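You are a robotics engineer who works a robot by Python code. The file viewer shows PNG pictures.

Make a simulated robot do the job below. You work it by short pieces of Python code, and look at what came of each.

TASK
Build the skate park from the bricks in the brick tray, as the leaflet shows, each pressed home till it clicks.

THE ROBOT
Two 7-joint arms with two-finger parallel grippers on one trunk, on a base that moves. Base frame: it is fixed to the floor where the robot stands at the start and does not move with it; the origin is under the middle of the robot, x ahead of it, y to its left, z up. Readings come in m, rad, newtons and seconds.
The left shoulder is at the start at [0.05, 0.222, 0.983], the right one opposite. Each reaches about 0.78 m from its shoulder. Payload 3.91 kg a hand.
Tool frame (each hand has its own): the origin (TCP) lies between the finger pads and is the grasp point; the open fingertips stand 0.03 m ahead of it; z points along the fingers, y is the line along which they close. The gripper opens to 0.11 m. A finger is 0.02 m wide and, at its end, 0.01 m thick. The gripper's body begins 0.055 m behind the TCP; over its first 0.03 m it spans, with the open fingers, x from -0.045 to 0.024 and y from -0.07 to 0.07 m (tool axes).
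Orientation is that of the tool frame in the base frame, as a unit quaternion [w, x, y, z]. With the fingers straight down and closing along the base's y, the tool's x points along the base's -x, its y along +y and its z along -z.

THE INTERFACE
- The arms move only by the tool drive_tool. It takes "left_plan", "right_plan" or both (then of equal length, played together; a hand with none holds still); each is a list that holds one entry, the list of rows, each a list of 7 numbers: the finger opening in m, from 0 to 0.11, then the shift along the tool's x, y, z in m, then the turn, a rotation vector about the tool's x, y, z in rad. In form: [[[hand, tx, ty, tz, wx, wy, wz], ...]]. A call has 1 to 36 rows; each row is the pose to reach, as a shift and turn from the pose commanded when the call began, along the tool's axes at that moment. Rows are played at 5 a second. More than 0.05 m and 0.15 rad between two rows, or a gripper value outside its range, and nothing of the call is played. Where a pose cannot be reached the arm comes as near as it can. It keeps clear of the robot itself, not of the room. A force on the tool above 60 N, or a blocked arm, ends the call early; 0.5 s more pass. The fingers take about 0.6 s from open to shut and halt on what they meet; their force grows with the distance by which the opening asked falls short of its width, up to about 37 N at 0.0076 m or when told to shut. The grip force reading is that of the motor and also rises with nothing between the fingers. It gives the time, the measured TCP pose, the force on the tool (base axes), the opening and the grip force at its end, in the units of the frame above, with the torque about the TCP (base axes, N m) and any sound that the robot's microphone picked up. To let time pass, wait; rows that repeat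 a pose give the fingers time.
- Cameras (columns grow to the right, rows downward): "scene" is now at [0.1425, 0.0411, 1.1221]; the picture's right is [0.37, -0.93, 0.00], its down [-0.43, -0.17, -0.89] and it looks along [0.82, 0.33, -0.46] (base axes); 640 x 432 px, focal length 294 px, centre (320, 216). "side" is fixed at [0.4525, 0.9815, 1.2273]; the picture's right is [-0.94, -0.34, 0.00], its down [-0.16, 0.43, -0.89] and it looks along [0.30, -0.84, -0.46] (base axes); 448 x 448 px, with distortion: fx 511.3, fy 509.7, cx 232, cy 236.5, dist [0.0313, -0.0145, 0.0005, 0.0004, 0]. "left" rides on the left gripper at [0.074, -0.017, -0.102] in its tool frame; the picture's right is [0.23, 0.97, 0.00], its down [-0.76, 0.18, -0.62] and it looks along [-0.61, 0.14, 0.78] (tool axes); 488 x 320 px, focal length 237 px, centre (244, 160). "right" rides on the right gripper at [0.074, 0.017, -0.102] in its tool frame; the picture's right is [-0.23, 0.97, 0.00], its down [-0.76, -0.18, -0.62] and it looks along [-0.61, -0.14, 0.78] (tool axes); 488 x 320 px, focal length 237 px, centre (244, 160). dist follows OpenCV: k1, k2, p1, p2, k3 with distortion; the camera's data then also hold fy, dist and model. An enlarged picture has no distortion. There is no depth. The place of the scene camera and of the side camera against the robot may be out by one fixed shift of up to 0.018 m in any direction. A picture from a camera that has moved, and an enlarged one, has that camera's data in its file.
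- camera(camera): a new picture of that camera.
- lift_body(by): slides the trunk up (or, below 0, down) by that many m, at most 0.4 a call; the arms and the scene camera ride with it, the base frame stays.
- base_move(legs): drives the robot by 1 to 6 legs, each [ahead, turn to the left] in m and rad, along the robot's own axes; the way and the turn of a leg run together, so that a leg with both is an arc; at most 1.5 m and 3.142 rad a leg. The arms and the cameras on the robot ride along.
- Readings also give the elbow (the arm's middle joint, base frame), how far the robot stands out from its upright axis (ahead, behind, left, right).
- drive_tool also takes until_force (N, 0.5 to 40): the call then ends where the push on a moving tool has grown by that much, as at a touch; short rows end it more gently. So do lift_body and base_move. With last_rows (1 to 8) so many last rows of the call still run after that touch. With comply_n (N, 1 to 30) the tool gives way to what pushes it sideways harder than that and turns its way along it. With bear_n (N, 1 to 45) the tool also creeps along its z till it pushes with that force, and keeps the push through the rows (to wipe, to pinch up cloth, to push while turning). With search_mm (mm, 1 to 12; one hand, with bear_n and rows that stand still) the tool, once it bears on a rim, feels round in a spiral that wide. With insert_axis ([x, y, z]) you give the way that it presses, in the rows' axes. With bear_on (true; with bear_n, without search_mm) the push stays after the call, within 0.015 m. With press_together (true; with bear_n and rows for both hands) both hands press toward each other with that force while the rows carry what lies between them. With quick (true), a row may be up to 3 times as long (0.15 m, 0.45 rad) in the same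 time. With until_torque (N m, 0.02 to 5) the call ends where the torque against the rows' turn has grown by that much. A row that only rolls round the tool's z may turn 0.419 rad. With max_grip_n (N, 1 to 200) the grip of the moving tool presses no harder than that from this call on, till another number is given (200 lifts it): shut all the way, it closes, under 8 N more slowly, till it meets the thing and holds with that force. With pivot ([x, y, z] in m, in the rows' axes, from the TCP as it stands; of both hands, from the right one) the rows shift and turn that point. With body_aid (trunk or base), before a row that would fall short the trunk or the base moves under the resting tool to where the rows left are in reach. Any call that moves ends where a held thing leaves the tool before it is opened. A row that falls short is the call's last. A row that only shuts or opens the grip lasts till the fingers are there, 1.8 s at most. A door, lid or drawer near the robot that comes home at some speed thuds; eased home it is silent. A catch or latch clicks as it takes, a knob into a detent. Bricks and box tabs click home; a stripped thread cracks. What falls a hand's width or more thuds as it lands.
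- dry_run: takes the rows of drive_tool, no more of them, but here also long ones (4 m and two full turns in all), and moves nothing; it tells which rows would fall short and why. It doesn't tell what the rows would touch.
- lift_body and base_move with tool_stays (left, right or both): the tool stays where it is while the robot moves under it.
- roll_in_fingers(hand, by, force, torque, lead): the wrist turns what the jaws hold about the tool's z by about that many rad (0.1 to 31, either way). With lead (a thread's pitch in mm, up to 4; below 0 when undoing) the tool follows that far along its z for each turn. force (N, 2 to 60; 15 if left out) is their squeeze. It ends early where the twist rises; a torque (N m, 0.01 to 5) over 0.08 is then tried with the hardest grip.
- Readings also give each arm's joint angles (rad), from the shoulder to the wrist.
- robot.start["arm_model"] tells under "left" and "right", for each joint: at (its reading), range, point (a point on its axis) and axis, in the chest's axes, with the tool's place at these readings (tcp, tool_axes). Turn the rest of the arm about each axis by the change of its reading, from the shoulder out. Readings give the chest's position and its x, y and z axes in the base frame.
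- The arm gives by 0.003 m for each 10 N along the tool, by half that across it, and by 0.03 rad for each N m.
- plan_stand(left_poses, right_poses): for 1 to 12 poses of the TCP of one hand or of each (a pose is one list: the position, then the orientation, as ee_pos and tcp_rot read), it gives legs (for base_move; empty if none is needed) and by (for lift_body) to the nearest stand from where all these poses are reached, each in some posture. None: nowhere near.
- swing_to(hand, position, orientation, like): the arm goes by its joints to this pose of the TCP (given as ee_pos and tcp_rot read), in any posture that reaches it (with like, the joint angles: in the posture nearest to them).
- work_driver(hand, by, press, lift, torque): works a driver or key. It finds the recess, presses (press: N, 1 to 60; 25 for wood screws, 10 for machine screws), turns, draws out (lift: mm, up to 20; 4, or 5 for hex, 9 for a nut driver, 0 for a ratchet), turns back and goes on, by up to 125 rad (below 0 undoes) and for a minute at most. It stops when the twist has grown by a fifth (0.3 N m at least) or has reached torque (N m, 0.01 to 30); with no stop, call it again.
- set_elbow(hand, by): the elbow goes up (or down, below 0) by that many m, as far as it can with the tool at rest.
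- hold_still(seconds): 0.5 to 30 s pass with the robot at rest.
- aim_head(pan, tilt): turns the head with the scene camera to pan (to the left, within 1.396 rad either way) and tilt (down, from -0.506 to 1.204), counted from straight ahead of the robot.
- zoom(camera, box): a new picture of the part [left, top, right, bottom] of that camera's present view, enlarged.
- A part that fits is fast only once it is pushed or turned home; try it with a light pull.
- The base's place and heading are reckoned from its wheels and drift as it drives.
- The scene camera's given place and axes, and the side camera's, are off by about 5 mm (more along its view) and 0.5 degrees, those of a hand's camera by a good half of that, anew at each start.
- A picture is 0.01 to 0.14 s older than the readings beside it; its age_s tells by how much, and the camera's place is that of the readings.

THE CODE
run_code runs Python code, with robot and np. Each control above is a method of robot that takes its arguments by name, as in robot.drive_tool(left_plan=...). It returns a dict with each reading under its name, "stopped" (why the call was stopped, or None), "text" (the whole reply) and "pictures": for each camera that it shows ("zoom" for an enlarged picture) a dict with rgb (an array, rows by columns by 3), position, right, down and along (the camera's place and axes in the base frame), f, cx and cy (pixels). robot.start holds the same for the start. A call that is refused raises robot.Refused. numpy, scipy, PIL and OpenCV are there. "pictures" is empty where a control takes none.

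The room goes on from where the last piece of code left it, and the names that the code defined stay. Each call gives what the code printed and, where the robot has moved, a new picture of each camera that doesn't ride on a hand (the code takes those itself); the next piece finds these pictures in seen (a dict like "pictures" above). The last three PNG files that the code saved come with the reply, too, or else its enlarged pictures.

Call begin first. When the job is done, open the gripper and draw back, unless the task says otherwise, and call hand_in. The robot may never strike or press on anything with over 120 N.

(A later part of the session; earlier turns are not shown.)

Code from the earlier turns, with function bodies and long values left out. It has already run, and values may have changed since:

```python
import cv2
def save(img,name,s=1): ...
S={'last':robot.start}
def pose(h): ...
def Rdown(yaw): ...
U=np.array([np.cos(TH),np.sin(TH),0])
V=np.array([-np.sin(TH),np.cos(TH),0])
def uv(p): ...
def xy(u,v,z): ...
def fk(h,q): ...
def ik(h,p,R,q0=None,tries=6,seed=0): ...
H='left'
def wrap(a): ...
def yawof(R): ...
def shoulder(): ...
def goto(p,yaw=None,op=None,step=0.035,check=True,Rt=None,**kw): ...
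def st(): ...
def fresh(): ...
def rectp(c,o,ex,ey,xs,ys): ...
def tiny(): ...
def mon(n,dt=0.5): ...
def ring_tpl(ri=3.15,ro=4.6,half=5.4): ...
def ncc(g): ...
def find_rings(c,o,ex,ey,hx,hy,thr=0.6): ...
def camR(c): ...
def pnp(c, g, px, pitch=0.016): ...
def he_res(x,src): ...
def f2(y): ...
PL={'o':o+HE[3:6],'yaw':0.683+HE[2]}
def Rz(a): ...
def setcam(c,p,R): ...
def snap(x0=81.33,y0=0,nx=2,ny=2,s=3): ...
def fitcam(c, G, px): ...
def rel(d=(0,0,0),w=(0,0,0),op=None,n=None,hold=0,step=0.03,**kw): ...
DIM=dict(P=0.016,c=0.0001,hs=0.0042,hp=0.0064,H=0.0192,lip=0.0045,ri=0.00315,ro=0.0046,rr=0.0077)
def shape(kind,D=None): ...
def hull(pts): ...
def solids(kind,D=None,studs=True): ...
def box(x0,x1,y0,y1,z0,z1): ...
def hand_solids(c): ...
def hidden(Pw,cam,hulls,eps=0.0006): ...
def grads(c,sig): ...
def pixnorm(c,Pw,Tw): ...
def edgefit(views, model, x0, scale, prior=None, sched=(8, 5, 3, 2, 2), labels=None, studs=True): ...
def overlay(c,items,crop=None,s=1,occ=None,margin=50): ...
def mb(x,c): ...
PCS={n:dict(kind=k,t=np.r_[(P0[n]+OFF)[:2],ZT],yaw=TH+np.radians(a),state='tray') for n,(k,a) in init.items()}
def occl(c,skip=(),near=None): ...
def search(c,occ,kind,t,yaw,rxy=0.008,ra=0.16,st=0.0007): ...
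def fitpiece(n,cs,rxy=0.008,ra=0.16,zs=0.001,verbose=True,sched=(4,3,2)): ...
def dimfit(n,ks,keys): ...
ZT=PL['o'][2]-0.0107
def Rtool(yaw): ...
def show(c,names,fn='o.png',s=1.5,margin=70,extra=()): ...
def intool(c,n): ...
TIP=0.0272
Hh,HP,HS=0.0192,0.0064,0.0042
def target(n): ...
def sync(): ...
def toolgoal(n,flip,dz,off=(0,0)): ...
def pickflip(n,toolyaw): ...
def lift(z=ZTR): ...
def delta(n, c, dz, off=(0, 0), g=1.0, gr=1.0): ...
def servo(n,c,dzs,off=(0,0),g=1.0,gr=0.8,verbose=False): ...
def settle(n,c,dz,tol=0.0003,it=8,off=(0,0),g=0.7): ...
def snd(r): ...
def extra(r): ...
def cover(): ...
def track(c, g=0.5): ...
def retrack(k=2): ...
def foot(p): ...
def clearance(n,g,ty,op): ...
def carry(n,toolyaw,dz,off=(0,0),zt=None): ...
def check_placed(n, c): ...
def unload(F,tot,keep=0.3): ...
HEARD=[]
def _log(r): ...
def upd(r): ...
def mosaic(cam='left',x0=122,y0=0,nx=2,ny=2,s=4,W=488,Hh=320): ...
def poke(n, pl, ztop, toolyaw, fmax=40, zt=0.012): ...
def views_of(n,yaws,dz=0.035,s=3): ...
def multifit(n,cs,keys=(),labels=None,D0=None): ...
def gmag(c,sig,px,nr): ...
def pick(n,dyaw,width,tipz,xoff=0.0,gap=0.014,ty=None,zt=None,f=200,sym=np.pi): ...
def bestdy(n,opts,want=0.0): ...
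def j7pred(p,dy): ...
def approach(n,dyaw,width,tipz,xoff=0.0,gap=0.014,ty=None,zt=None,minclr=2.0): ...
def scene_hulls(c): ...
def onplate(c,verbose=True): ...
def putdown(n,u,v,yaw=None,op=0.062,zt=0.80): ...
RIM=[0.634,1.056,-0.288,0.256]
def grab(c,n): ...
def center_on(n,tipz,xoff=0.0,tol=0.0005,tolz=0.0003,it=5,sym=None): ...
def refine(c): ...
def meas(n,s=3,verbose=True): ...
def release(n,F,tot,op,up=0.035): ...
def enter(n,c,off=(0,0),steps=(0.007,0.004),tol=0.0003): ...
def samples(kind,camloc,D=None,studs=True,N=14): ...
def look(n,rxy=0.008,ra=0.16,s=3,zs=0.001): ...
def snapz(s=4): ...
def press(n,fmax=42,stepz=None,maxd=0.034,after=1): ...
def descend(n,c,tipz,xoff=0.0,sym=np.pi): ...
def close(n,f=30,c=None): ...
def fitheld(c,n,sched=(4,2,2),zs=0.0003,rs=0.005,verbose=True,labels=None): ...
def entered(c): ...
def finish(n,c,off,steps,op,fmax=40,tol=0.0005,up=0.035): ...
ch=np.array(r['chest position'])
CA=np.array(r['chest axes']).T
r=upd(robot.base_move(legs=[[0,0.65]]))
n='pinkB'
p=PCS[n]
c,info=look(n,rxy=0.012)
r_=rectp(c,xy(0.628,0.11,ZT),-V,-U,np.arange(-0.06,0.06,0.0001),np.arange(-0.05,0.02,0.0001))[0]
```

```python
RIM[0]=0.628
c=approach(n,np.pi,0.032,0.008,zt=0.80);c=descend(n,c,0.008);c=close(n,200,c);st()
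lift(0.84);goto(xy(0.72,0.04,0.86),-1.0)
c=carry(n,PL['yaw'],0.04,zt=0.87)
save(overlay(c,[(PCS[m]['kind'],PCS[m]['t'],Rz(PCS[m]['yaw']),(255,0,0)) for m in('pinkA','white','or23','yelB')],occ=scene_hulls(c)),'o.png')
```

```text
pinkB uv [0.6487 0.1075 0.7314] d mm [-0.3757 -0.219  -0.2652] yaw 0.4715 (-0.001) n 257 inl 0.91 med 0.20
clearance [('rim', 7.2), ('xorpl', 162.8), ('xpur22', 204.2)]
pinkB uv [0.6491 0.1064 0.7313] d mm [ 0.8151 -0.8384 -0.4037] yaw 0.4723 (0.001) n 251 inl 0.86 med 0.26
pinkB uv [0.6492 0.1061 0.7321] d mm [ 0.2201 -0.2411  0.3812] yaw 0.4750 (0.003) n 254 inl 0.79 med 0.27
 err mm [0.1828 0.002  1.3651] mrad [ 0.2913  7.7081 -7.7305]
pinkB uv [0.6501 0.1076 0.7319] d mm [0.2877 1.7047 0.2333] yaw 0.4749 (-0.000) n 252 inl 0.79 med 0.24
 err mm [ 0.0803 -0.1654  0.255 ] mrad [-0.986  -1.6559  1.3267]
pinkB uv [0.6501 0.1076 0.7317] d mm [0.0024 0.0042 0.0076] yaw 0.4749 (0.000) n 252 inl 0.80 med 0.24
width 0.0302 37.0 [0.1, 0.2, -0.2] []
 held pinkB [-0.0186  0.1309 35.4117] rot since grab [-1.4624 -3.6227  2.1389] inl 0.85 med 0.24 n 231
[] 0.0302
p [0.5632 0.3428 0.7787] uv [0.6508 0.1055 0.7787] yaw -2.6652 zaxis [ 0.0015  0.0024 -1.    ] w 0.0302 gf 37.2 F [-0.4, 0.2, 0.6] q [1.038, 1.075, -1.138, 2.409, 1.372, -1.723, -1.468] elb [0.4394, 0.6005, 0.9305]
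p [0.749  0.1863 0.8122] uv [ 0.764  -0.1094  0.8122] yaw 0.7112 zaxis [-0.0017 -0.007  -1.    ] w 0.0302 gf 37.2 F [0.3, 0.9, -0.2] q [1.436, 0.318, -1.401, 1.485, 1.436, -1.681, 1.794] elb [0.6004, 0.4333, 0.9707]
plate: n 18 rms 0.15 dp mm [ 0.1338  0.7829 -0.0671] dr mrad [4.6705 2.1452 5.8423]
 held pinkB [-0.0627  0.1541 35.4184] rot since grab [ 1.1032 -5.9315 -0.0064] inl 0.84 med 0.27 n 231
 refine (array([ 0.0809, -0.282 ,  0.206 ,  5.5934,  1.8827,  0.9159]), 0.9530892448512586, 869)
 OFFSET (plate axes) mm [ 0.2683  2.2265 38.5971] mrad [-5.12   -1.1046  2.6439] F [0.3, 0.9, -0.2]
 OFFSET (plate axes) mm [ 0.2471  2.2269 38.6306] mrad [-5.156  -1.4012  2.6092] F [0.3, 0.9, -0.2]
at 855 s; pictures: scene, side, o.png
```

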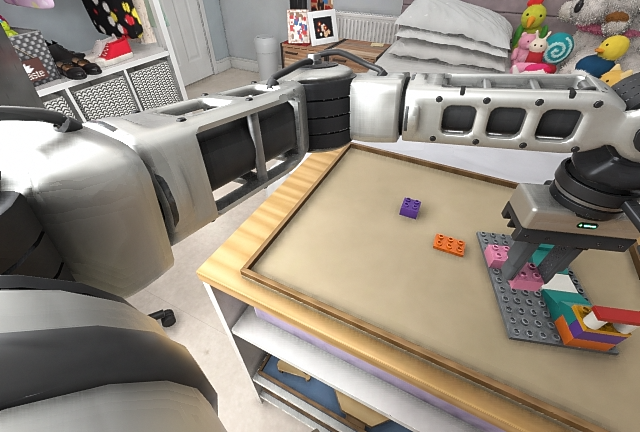

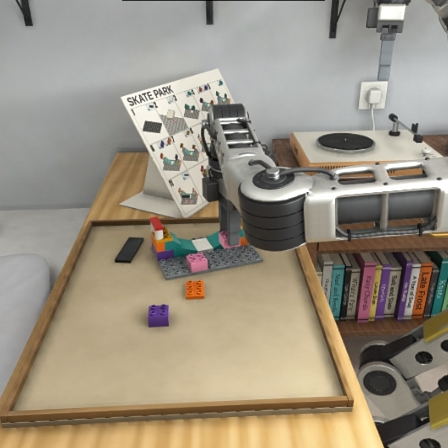

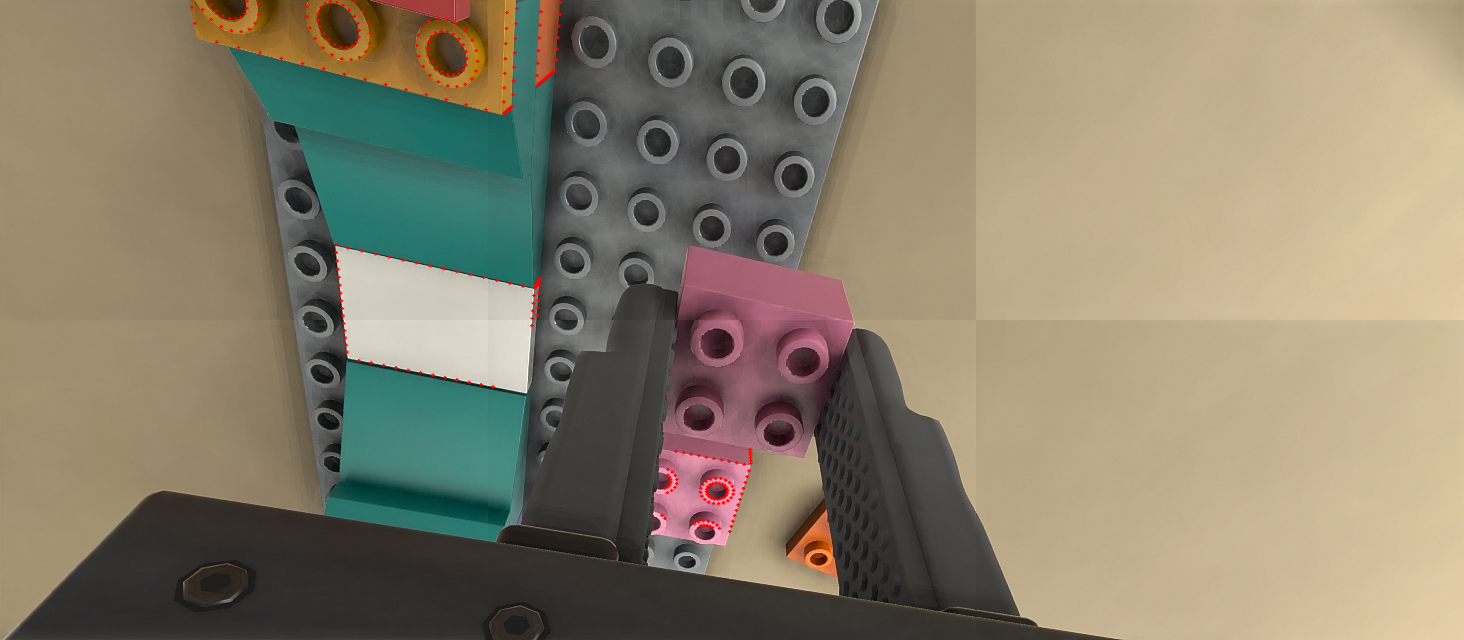

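```python
c=finish(n,c,(0,0),(0.018,0.007,0.003),0.042,fmax=32);show(c,[n,'pinkA'],'o.png',margin=150)
```

```text
OFFSET (plate axes) mm [ 0.6531 -0.2727 22.0392] mrad [-3.687   0.5011  0.4128] F [0.3, -0.3, 0.1]
 OFFSET (plate axes) mm [-0.5095 -0.2167 11.189 ] mrad [-2.1231 -1.1227  0.2691] F [0.0, -0.6, -0.8]
 OFFSET (plate axes) mm [-0.5138  0.9576  7.3621] mrad [-2.7268 -1.3886  0.779 ] F [-0.5, 0.1, 0.4]
 OFFSET (plate axes) mm [-0.3544 -0.0882  7.2002] mrad [-2.5073 -1.4204  0.5139] F [0.3, 0.7, -0.2]
 OFFSET (plate axes) mm [-0.2919 -0.1467  4.2998] mrad [-2.6672 -1.5982  0.7121] F [0.1, -0.5, 0.2]
 OFFSET (plate axes) mm [ 0.5023 -0.0527  5.1482] mrad [-2.8721 -1.495   0.3277] F [0.0, 0.3, -0.7]
 OFFSET (plate axes) mm [ 0.6702 -0.0091  5.2551] mrad [-2.9591 -1.1484  0.6731] F [-0.5, 0.4, -0.1]
 OFFSET (plate axes) mm [-0.0949 -0.1294  5.4082] mrad [-3.1411 -1.0185  0.7871] F [-0.2, 0.1, -0.1]
STOP stopped in row 8 (left hand): the force on the tool changed by as much as was asked; the commanded pose now lies on the row's line, as far along as the tool got
[]
plate: n 15 rms 0.20 dp mm [ 0.1744  2.2087 -0.0214] dr mrad [1.5348 4.1527 2.7046]
 held pinkB [ 0.0433  0.1793 35.2442] rot since grab [ 0.2741 -5.9312  0.2072] inl 0.86 med 0.28 n 232
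 refine (array([ 0.0287, -0.1176,  0.1052,  0.2397,  3.7711,  0.9138]), 0.9086892488954345, 677)
 OFFSET (plate axes) mm [ 0.1379 -0.0607  3.302 ] mrad [-2.3147 -2.1718 -1.1471] F [0.1, -0.3, 0.5]
  press 4 mm F [ 0.67 -0.58  5.2 ] z 0.7765 [0.0, -0.04, 0.0] []
   *** heard: click
  press 8 mm F [ 0.82 -0.26  8.06] z 0.7741 [0.03, -0.02, -0.01] ['heard: click']
  press 10 mm F [ 1.3   1.04 12.99] z 0.7741 [0.12, -0.01, -0.02] []
 OFFSET (plate axes) mm [ 0.1501 -0.0662  0.1395] mrad [-6.4753 -6.7574 -0.8399] F [1.2, 1.5, 12.3]
  unloaded [0.27 0.28 0.99] []
  opened [] [-0.1, -0.3, 0.4]
 placed pinkB mm [ 0.0752 -0.1025  0.1613] mrad [-3.7837 -5.1948  0.9276] inl 0.87 n 256
plate uv [ 0.8104 -0.1457  0.7424] yaw 0.7130
at 870 s; pictures: scene, side, o.png
```

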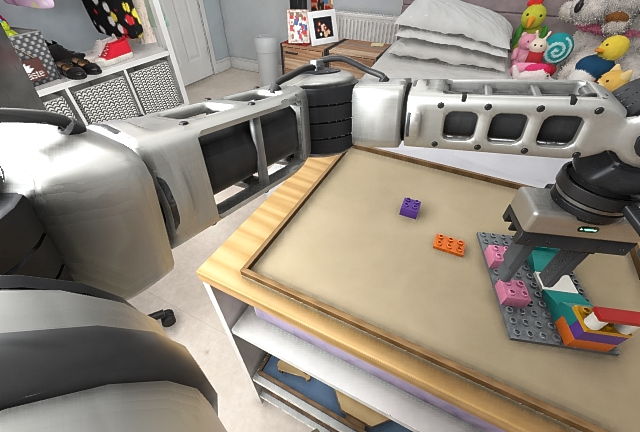

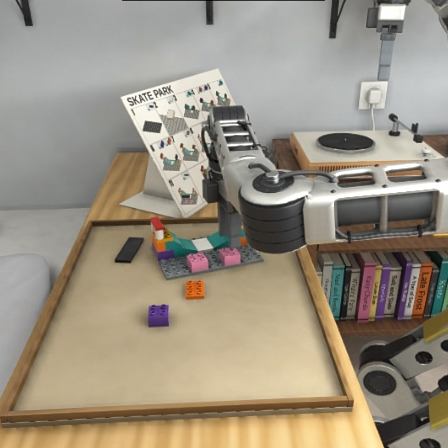

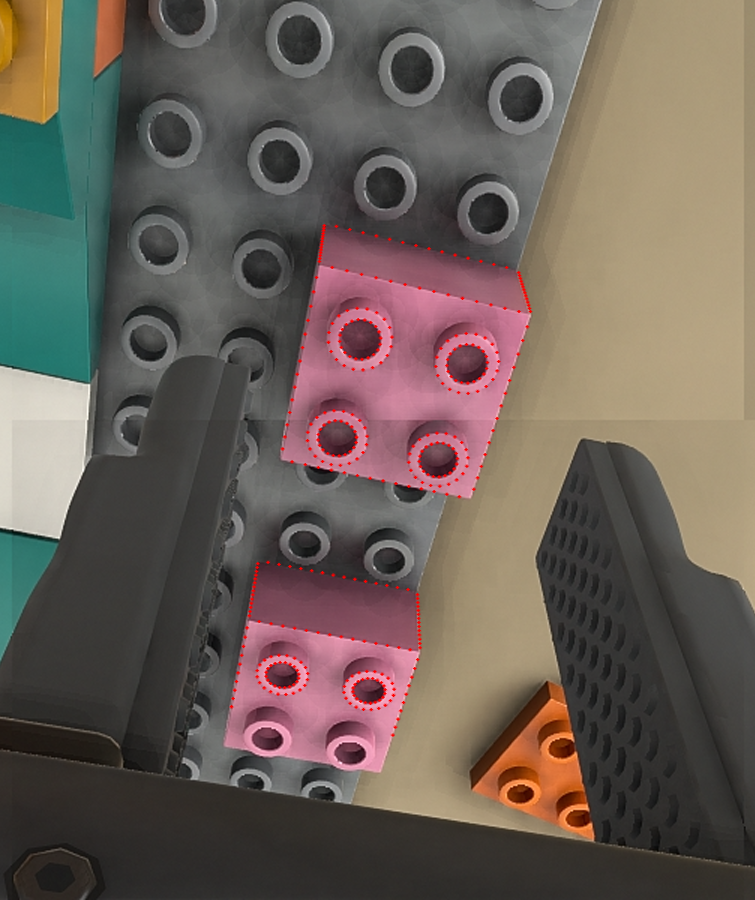

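```python
lift(0.89);goto(xy(0.76,0.21,0.89),0.13,op=0.06)
r=upd(robot.base_move(legs=[[0,-0.65]]));print(extra(r),r['robot x, y, heading'],uv(np.array(r['chest position'])));st()
goto(PL['o']+Rz(PL['yaw'])@[0.02,0.03,0.125],PL['yaw'],op=0.11)
c=refine(onplate(snapz(3)));track(c,0.9);c=refine(onplate(snapz(3)))
n='black';p=PCS[n]
goto(np.r_[p['t'][:2],0.865],p['yaw']-np.pi,op=0.11);st()
c,info=look(n,rxy=0.01)
Rp=Rz(PL['yaw']);print('black in plate axes',Rp.T@(p['t']-PL['o'])*1000,np.degrees(p['yaw']-PL['yaw']))
save(overlay(c,[(PCS[m]['kind'],PCS[m]['t'],Rz(PCS[m]['yaw']),(0,255,0)) for m in('black','redA','yelA')],occ=scene_hulls(c)),'o.png')
```

```text
[] [0.2796, 0.115, -0.575] [ 0.3035 -0.0009  1.0072]
p [0.7769 0.2003 0.8898] uv [ 0.7951 -0.1069  0.8898] yaw -0.5113 zaxis [-0.0049 -0.0029 -1.    ] w 0.0605 gf 0.1 F [-0.3, -0.3, 0.4] q [1.356, 1.309, -1.073, 2.007, 1.648, -1.854, 0.761] elb [0.6794, 0.4594, 0.9952]
plate: n 26 rms 0.12 dp mm [0.0242 0.5501 0.207 ] dr mrad [ 1.8362 -0.1559 -2.602 ]
plate: n 26 rms 0.12 dp mm [ 0.1329 -0.0033  0.2029] dr mrad [ 1.837  -0.3013 -0.4419]
p [0.9606 0.2073 0.866 ] uv [ 0.968  -0.1696  0.866 ] yaw -1.3298 zaxis [ 0.0012  0.0016 -1.    ] w 0.11 gf 0.1 F [-0.5, 0.2, 0.0] q [1.417, 0.951, -1.11, 1.096, 1.33, -1.826, -0.66] elb [0.727, 0.3675, 0.9862]
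black uv [ 0.9638 -0.1707  0.7318] d mm [-1.3147 -1.7407  0.114 ] yaw 1.8133 (-0.004) n 98 inl 0.92 med 0.21
black in plate axes [137.3325 -72.6702 -10.7   ] 62.91913167822558
at 882 s; pictures: scene, side, o.png
```

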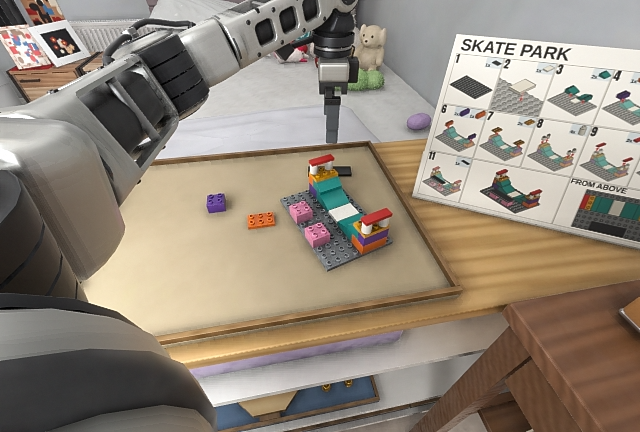

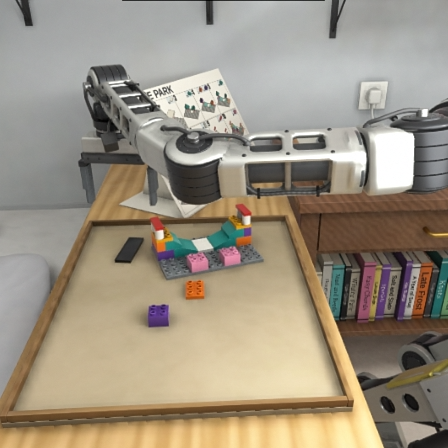

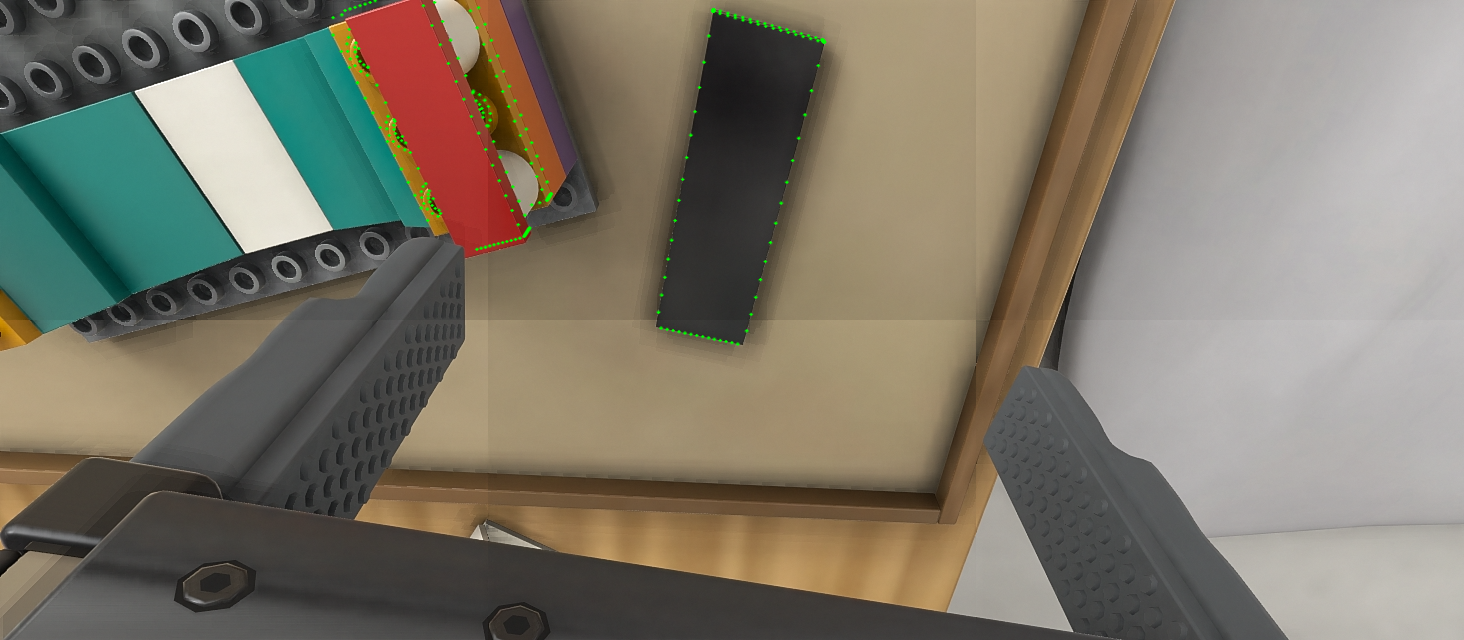

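```python
def snapz(s=4):
    if s==4: return snap(x0=130,y0=0,nx=2,ny=3,s=4)
    return snap(x0=0,nx=3,ny=2,s=3)
ty=p['yaw']-np.pi
goto(np.r_[p['t'][:2],0.85],ty,op=0.044);rel(hold=1)
c,info=look(n,0.003,0.03,4)
e=intool(c,n);r=rel((e[0],e[1],0));r=rel((0,0,0.045),step=0.005,until_force=3);assert not r['stopped']
c,info=look(n,0.003,0.03,4);st();print(intool(c,n))
z=robot.zoom(camera='scene',box=[280,90,400,200])['pictures']['zoom'];save(z['rgb'],'z1.png',1.5)
z=robot.zoom(camera='side',box=[95,175,195,275])['pictures']['zoom'];save(z['rgb'],'z2.png',2)
save(overlay(c,[(PCS[m]['kind'],PCS[m]['t'],Rz(PCS[m]['yaw']),(0,255,0)) for m in('black',)],occ=scene_hulls(c)),'o.png')
```

```text
black uv [ 0.9635 -0.1717  0.731 ] d mm [ 0.123  -1.0014 -0.6692] yaw 1.8160 (0.003) n 112 inl 0.71 med 0.28
black uv [ 0.9631 -0.1706  0.7305] d mm [-0.8099  0.8778 -1.1736] yaw 1.8155 (-0.000) n 98 inl 0.85 med 0.25
p [0.9573 0.204  0.8034] uv [ 0.9637 -0.1714  0.8034] yaw -1.3198 zaxis [-0.0004  0.0028 -1.    ] w 0.0442 gf 0.0 F [-0.6, -0.6, 0.1] q [1.326, 0.969, -1.194, 1.121, 1.368, -1.667, -0.63] elb [0.7245, 0.3727, 0.9708]
[ 0.0005 -0.0005  0.0727]
at 887 s; pictures: scene, side, z1.png, z2.png, o.png
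```

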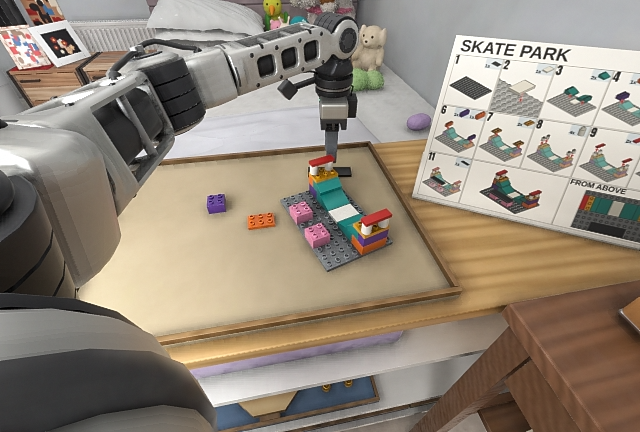

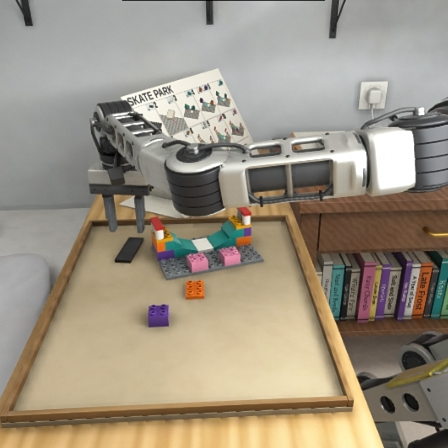

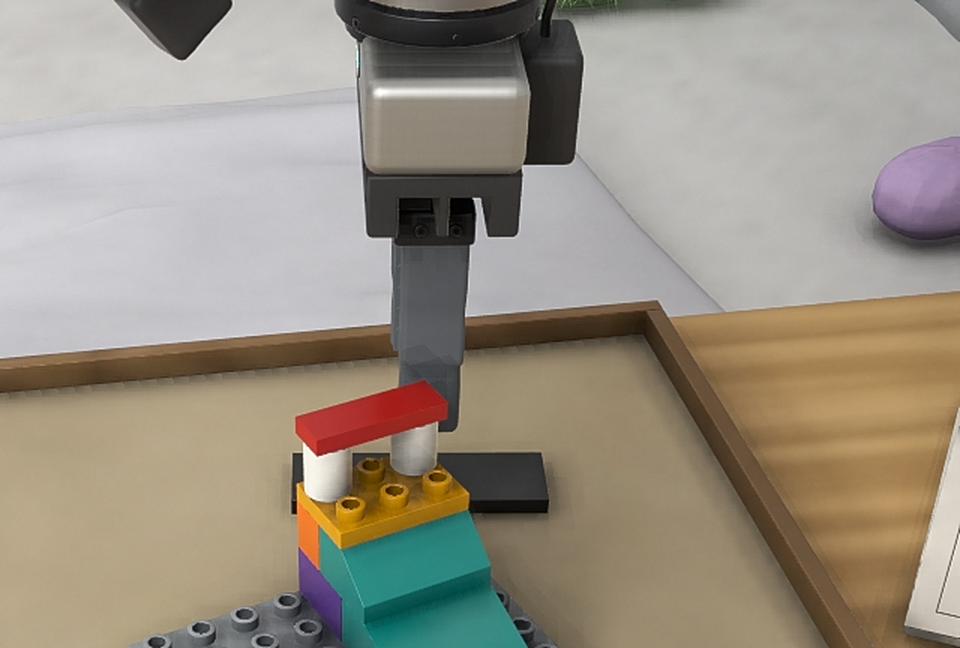

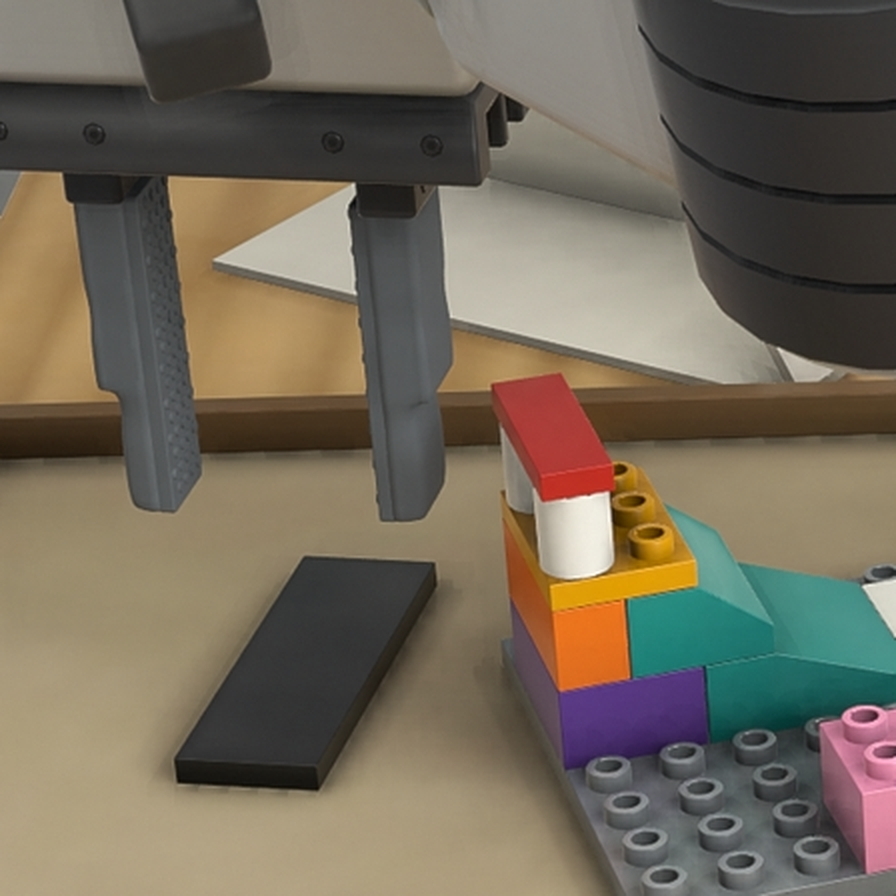

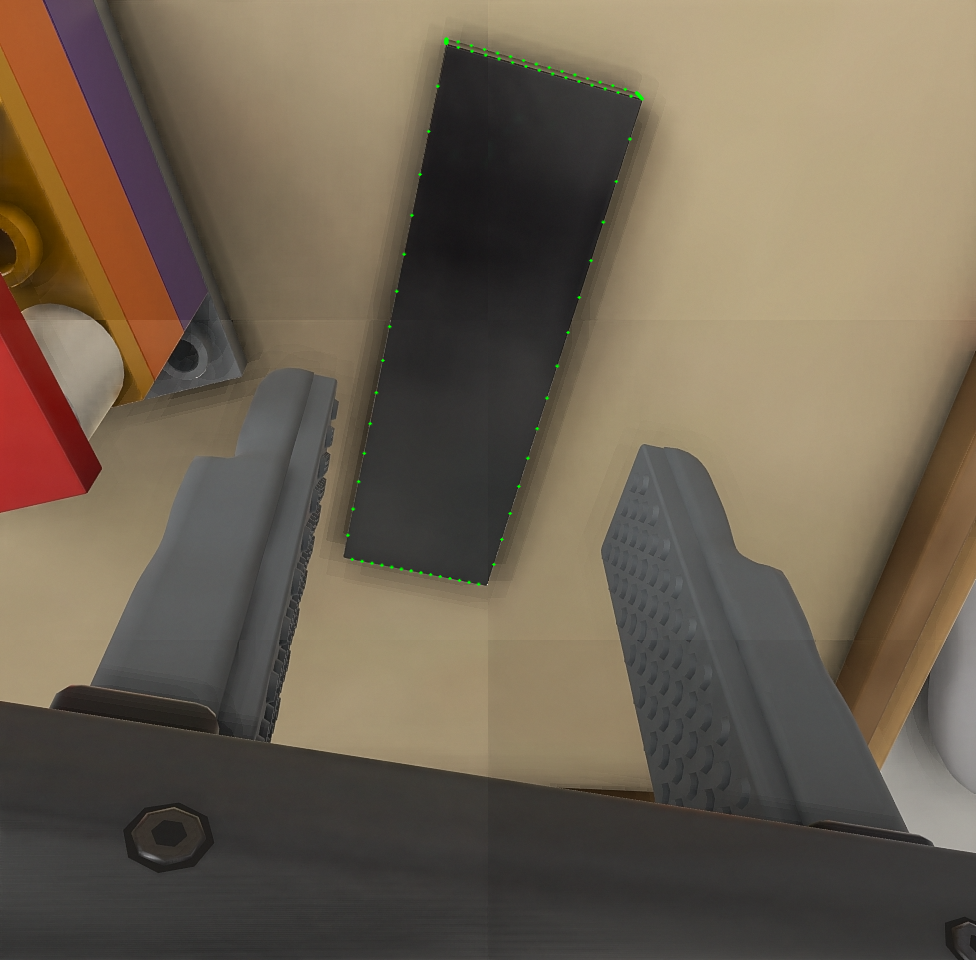

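```python
_samples2=samples
def samples(kind,camloc,D=None,studs=True,N=14):
    P,T,L,Vs=_samples2(kind,camloc,D,studs,N)
    if kind=='t62':
        a=0.048-DIM['c'];b=0.016-DIM['c'];Vs=Vs.copy();top=L=='top'
        for s in(-1,1):
            if s*camloc[0]-a>0.004: Vs&=~(top&(np.abs(P[:,0]-s*a)<1e-6))
            if s*camloc[1]-b>0.004: Vs&=~(top&(np.abs(P[:,1]-s*b)<1e-6))
        Vs&=L!='vert'
    return P,T,L,Vs
c,info=look(n,0.003,0.03,4)
e=intool(c,n);r=rel((e[0],e[1],e[2]-TIP-0.014),step=0.005,until_force=3);assert not r['stopped']
c,info=look(n,0.003,0.03,4)
z=robot.zoom(camera='side',box=[95,175,195,275])['pictures']['zoom'];save(z['rgb'],'z1.png',2)
c=descend(n,c,0.002)
z=robot.zoom(camera='side',box=[95,175,195,275])['pictures']['zoom'];save(z['rgb'],'z2.png',2)
c=close(n,200,c);show(c,[n],'o.png',margin=80,s=1.2)
```

```text
black uv [ 0.9631 -0.1706  0.7305] d mm [ 0.0347  0.0058 -1.1847] yaw 1.8147 (-0.001) n 56 inl 0.98 med 0.18
black uv [ 0.963  -0.1712  0.7312] d mm [ 0.0637 -0.6099 -0.5348] yaw 1.8123 (-0.002) n 56 inl 0.89 med 0.18
black uv [ 0.9625 -0.1709  0.7316] d mm [-0.51    0.106  -0.0811] yaw 1.8135 (0.001) n 42 inl 0.90 med 0.23
 err mm [ 0.0616 -0.5053  0.4784] mrad [ 0.5543 -2.5498  5.424 ]
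black uv [ 0.9627 -0.1709  0.7318] d mm [0.1266 0.0456 0.1239] yaw 1.8153 (0.002) n 42 inl 0.88 med 0.23
 err mm [-0.0018 -0.4252  0.2879] mrad [ 0.6801 -2.3793  5.2388]
black uv [ 0.9627 -0.1709  0.7317] d mm [-0.0021  0.0007 -0.009 ] yaw 1.8152 (-0.000) n 42 inl 0.93 med 0.21
width 0.0307 36.7 [-0.1, -0.4, 0.0] []
 held black [ 0.044   0.1353 29.3591] rot since grab [-0.0228  2.424   1.103 ] inl 0.86 med 0.15 n 25
[] 0.0307
at 892 s; pictures: scene, side, z1.png, z2.png, o.png
```

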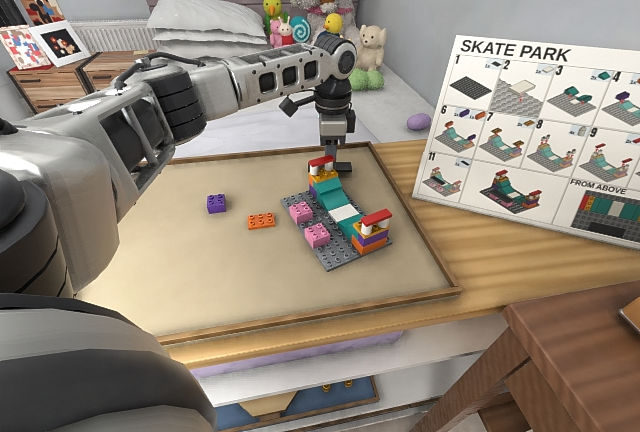

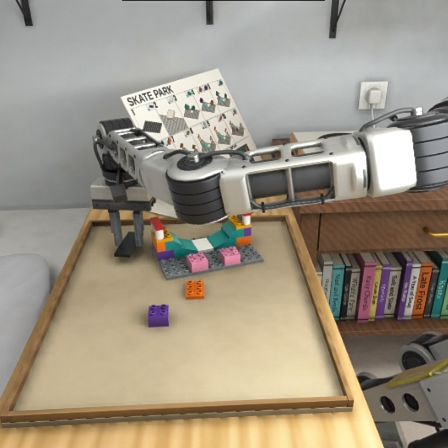

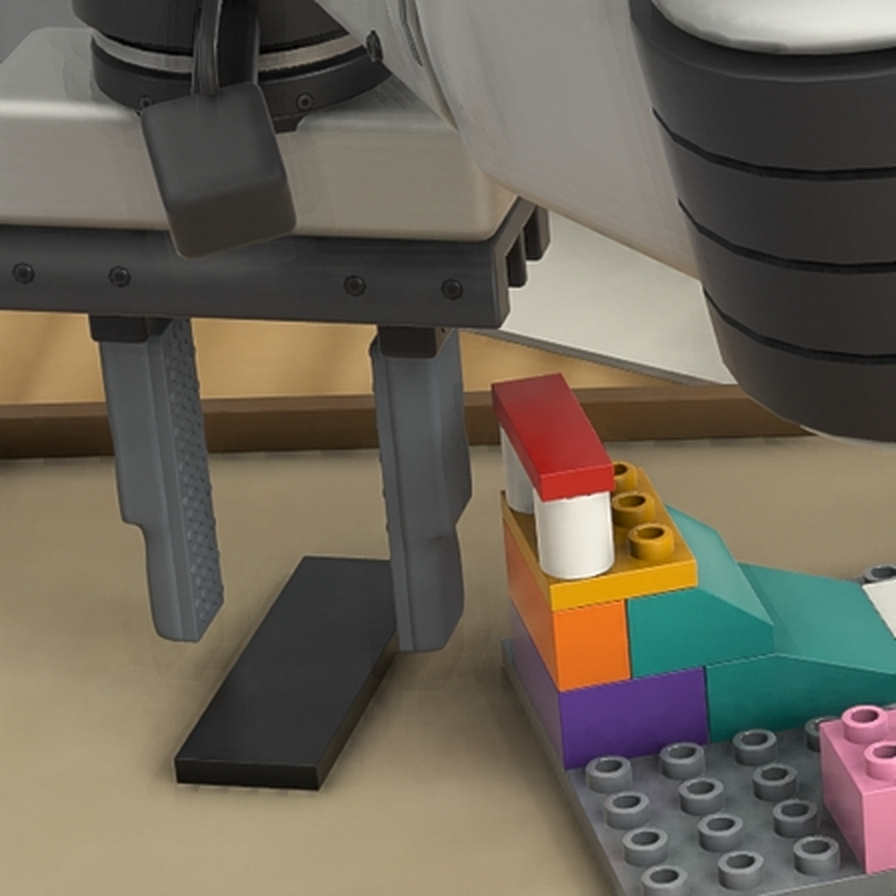

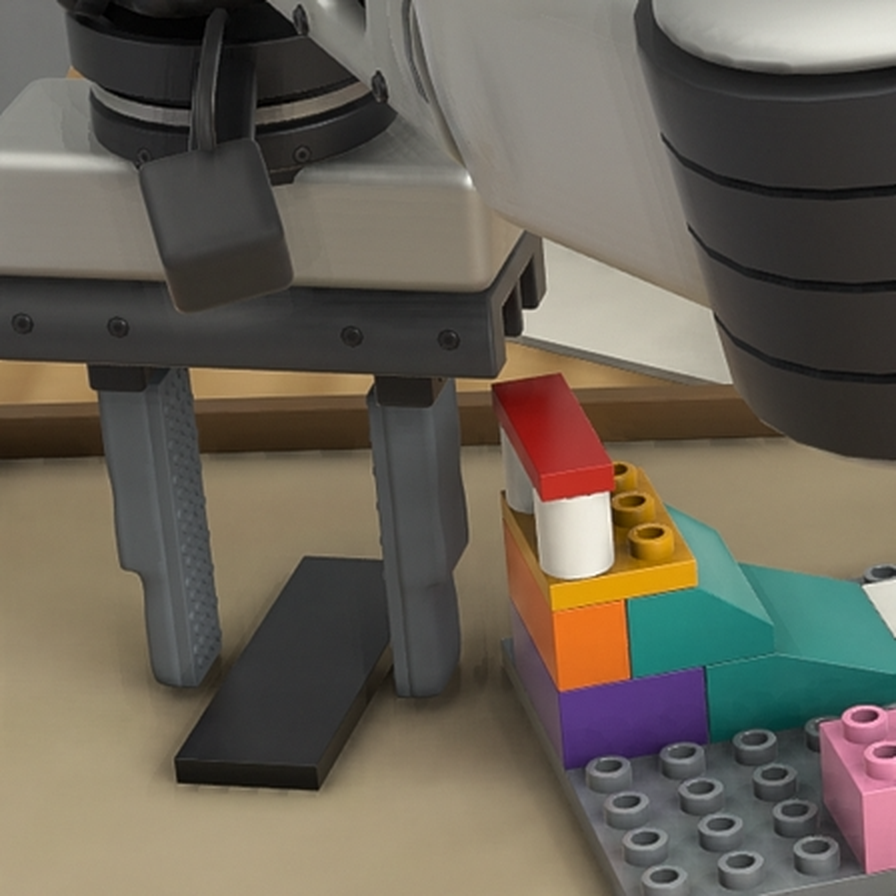

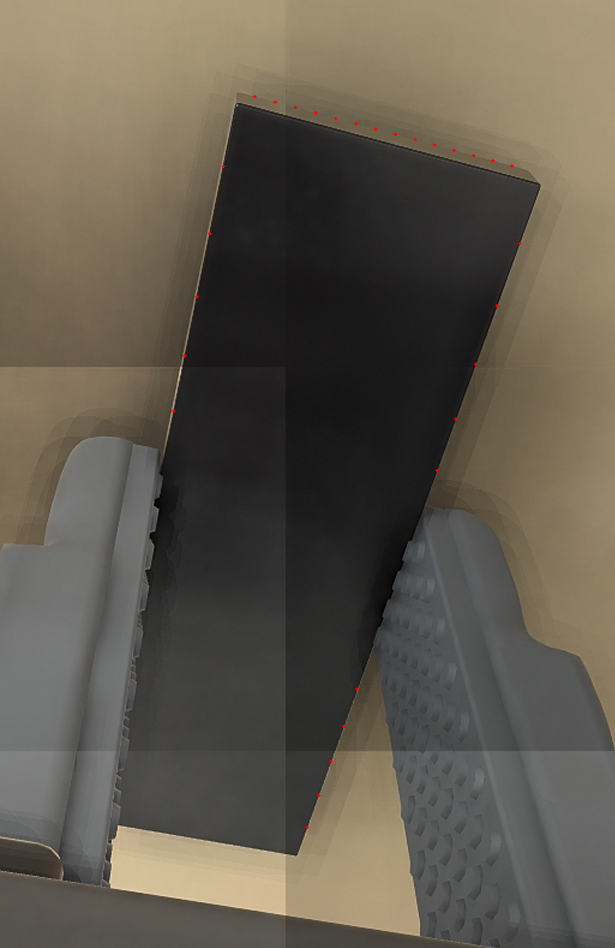

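```python
def samples(kind,camloc,D=None,studs=True,N=14):
    P,T,L,Vs=_samples2(kind,camloc,D,studs,30 if kind=='t62' else N)
    if kind=='t62': Vs=Vs&(L=='top')
    return P,T,L,Vs
def hand_solids(c):
    w=c['w']/2;B=[box(-0.0118,0.0118,w-0.0005,w+0.012,-0.07,TIP+0.001),box(-0.0118,0.0118,-w-0.012,-w+0.0005,-0.07,TIP+0.001),
       box(-0.013,0.013,w,w+0.022,-0.07,0.008),box(-0.013,0.013,-w-0.022,-w,-0.07,0.008),box(-0.045,0.0195,-0.09,0.09,-0.2,-0.056)]
    return [c['tcp']+b@c['R'].T for b in B]
c=snapz(4);fitheld(c,n,sched=(6,4,2,2));show(c,[n],'o1.png',margin=60,s=1.2)
R=pose(H)[1];r=rel(R.T@[0,0,0.115],step=0.006,until_force=3);assert not r['stopped']
c=carry(n,PL['yaw'],HS+0.012,zt=0.885);show(c,[n],'o.png',margin=100)
```

```text
held black [ 0.1039  0.1088 29.1867] rot since grab [ 0.1897 -2.0451  1.6555] inl 1.00 med 0.15 n 88
p [0.7754 0.2068 0.8008] uv [ 0.7962 -0.1003  0.8008] yaw 0.7105 zaxis [-0.0035 -0.0077 -1.    ] w 0.0307 gf 36.6 F [0.4, 0.4, -0.6] q [1.147, 1.367, -1.141, 2.051, 1.51, -1.614, 1.951] elb [0.6643, 0.4734, 0.9759]
plate: n 13 rms 0.24 dp mm [-0.1957 -0.5951 -0.3003] dr mrad [ 1.1873 -0.2522 -0.1255]
 held black [ 0.0885  0.1622 29.1733] rot since grab [ 0.0505 -3.3396 -0.3587] inl 0.98 med 0.16 n 88
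 refine (array([ 0.0103, -0.0651, -0.1835,  1.279 , -1.0178,  0.022 ]), 0.9102773246329527, 610)
 OFFSET (plate axes) mm [ 0.5313 -0.2388 13.5664] mrad [-2.5864  2.9365 -4.7839] F [0.4, 0.4, -0.6]
 OFFSET (plate axes) mm [ 0.5329 -0.2402 13.5685] mrad [-2.5646  2.9234 -4.8144] F [0.4, 0.4, -0.6]
at 903 s; pictures: scene, side, o1.png, o.png
```

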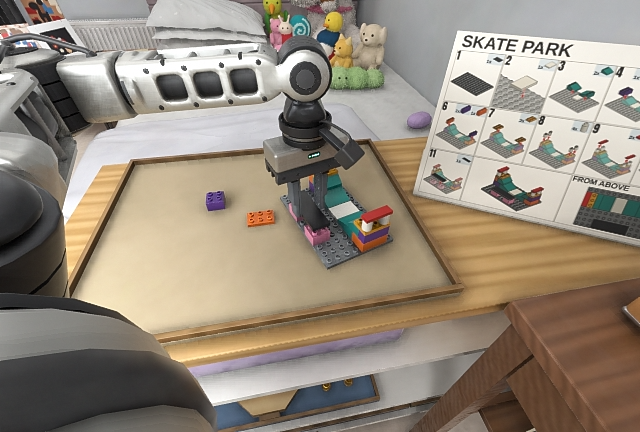

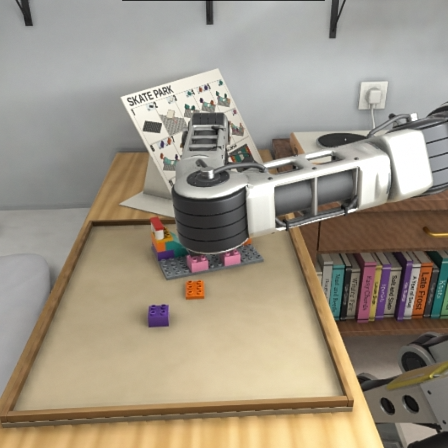

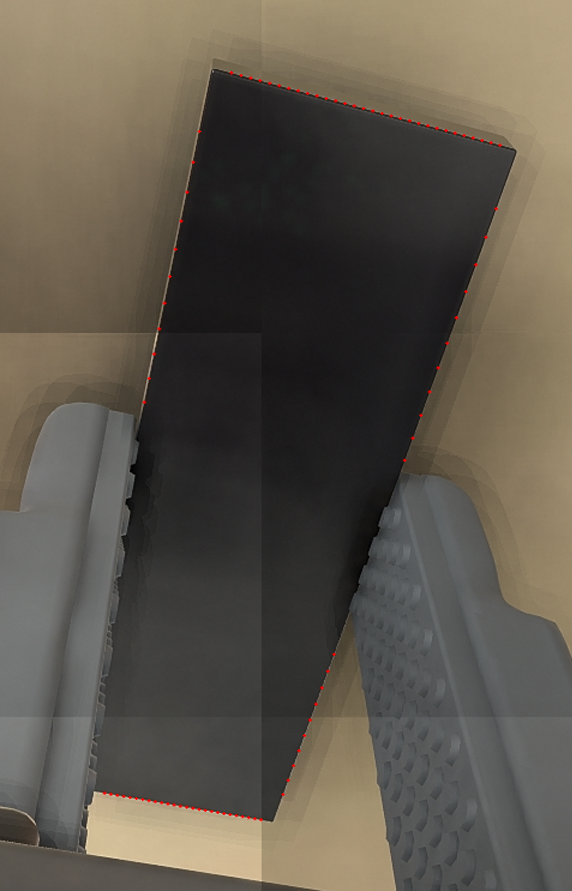

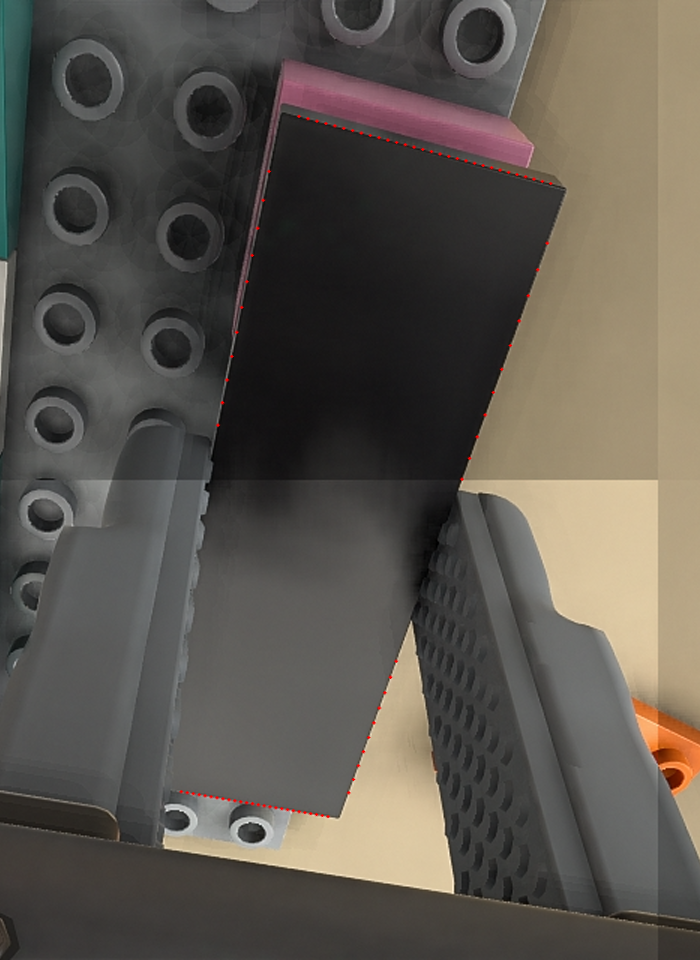

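```python
h0=len(HEARD);c=finish(n,c,(0,0),(0.006,0.003),0.042,fmax=40,tol=0.0004);show(c,[n],'o.png',margin=100);print(HEARD[h0:])
```

```text
OFFSET (plate axes) mm [ 0.4869 -0.0415 10.2348] mrad [ 5.0548 -1.4357  4.2926] F [0.2, 0.3, 0.9]
 OFFSET (plate axes) mm [-0.4974  0.4127  8.0906] mrad [ 5.331  -2.5237  3.1534] F [-0.1, -0.8, 0.2]
 OFFSET (plate axes) mm [0.5263 0.1057 7.165 ] mrad [ 4.9065 -1.6633  4.634 ] F [-0.3, -0.2, -0.2]
 OFFSET (plate axes) mm [ 0.4291 -0.0045  4.6884] mrad [ 4.7027 -0.8945  4.394 ] F [0.2, -0.2, -0.2]
 OFFSET (plate axes) mm [-0.5916 -0.3087  5.2572] mrad [ 3.9651 -1.4984  3.6947] F [-0.7, 0.3, -0.6]
 OFFSET (plate axes) mm [-0.3214 -0.1914  5.0076] mrad [ 4.4383 -0.9935  4.2383] F [0.1, -0.3, -0.2]
STOP stopped in row 6 (left hand): the force on the tool changed by as much as was asked; the commanded pose now lies on the row's line, as far along as the tool got
[]
plate: n 11 rms 0.28 dp mm [0.0215 0.4294 0.297 ] dr mrad [3.3056 0.9199 1.0361]
 held black [ 0.0523  0.1779 29.2482] rot since grab [ 0.1855 -5.1038 -0.4654] inl 1.00 med 0.16 n 88
 refine (array([-0.0682, -0.0919,  0.1372,  2.9768,  0.5971,  0.6977]), 0.8855721393034826, 596)
 OFFSET (plate axes) mm [0.1745 0.6836 3.7926] mrad [ 0.9807 -7.2953  4.6256] F [0.2, -0.9, -0.2]
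 OFFSET (plate axes) mm [0.1611 0.7305 4.6208] mrad [ 1.7041 -6.8937  4.6651] F [1.1, 0.3, -0.8]
 OFFSET (plate axes) mm [-0.3562 -0.1666  5.6572] mrad [ 1.6188 -4.7801  5.544 ] F [-0.9, 0.0, -0.4]
 OFFSET (plate axes) mm [-0.3354 -0.1572  4.9743] mrad [ 1.1516 -5.4866  5.4435] F [0.2, 0.0, -0.1]
STOP stopped in row 7 (left hand): the force on the tool changed by as much as was asked; the commanded pose now lies on the row's line, as far along as the tool got
 OFFSET (plate axes) mm [ 0.0261 -0.0863  3.2869] mrad [ 1.0705 -4.3326 -0.4326] F [0.0, -0.3, 0.8]
  press 4 mm F [-0.36 -0.08  8.55] z 0.7895 [0.0, 0.04, -0.04] []
  press 8 mm F [ 0.77  2.76 14.71] z 0.7892 [-0.03, 0.11, -0.06] []
  press 12 mm F [-0.11  2.24 22.42] z 0.7894 [0.09, 0.01, 0.0] []
   *** heard: click
  press 16 mm F [-0.06  2.07 25.11] z 0.7854 [0.07, 0.09, -0.08] ['heard: click']
  press 18 mm F [-0.22  0.96 28.51] z 0.7852 [0.07, 0.02, -0.08] []
 OFFSET (plate axes) mm [ 0.0634 -0.0999 -0.1961] mrad [-10.2747  -4.2195  -0.6748] F [-0.5, 0.9, 28.1]
  unloaded [ 0.17 -0.32  0.4 ] []
  opened [] [-0.4, 0.0, 0.8]
 placed black mm [ 0.1456 -0.0727 -0.4918] mrad [ 3.1175 -7.6052 -0.028 ] inl 0.98 n 118
plate uv [ 0.8103 -0.1458  0.7424] yaw 0.7180
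[(914.8, 'heard: click')]
at 921 s; pictures: scene, side, o.png
```

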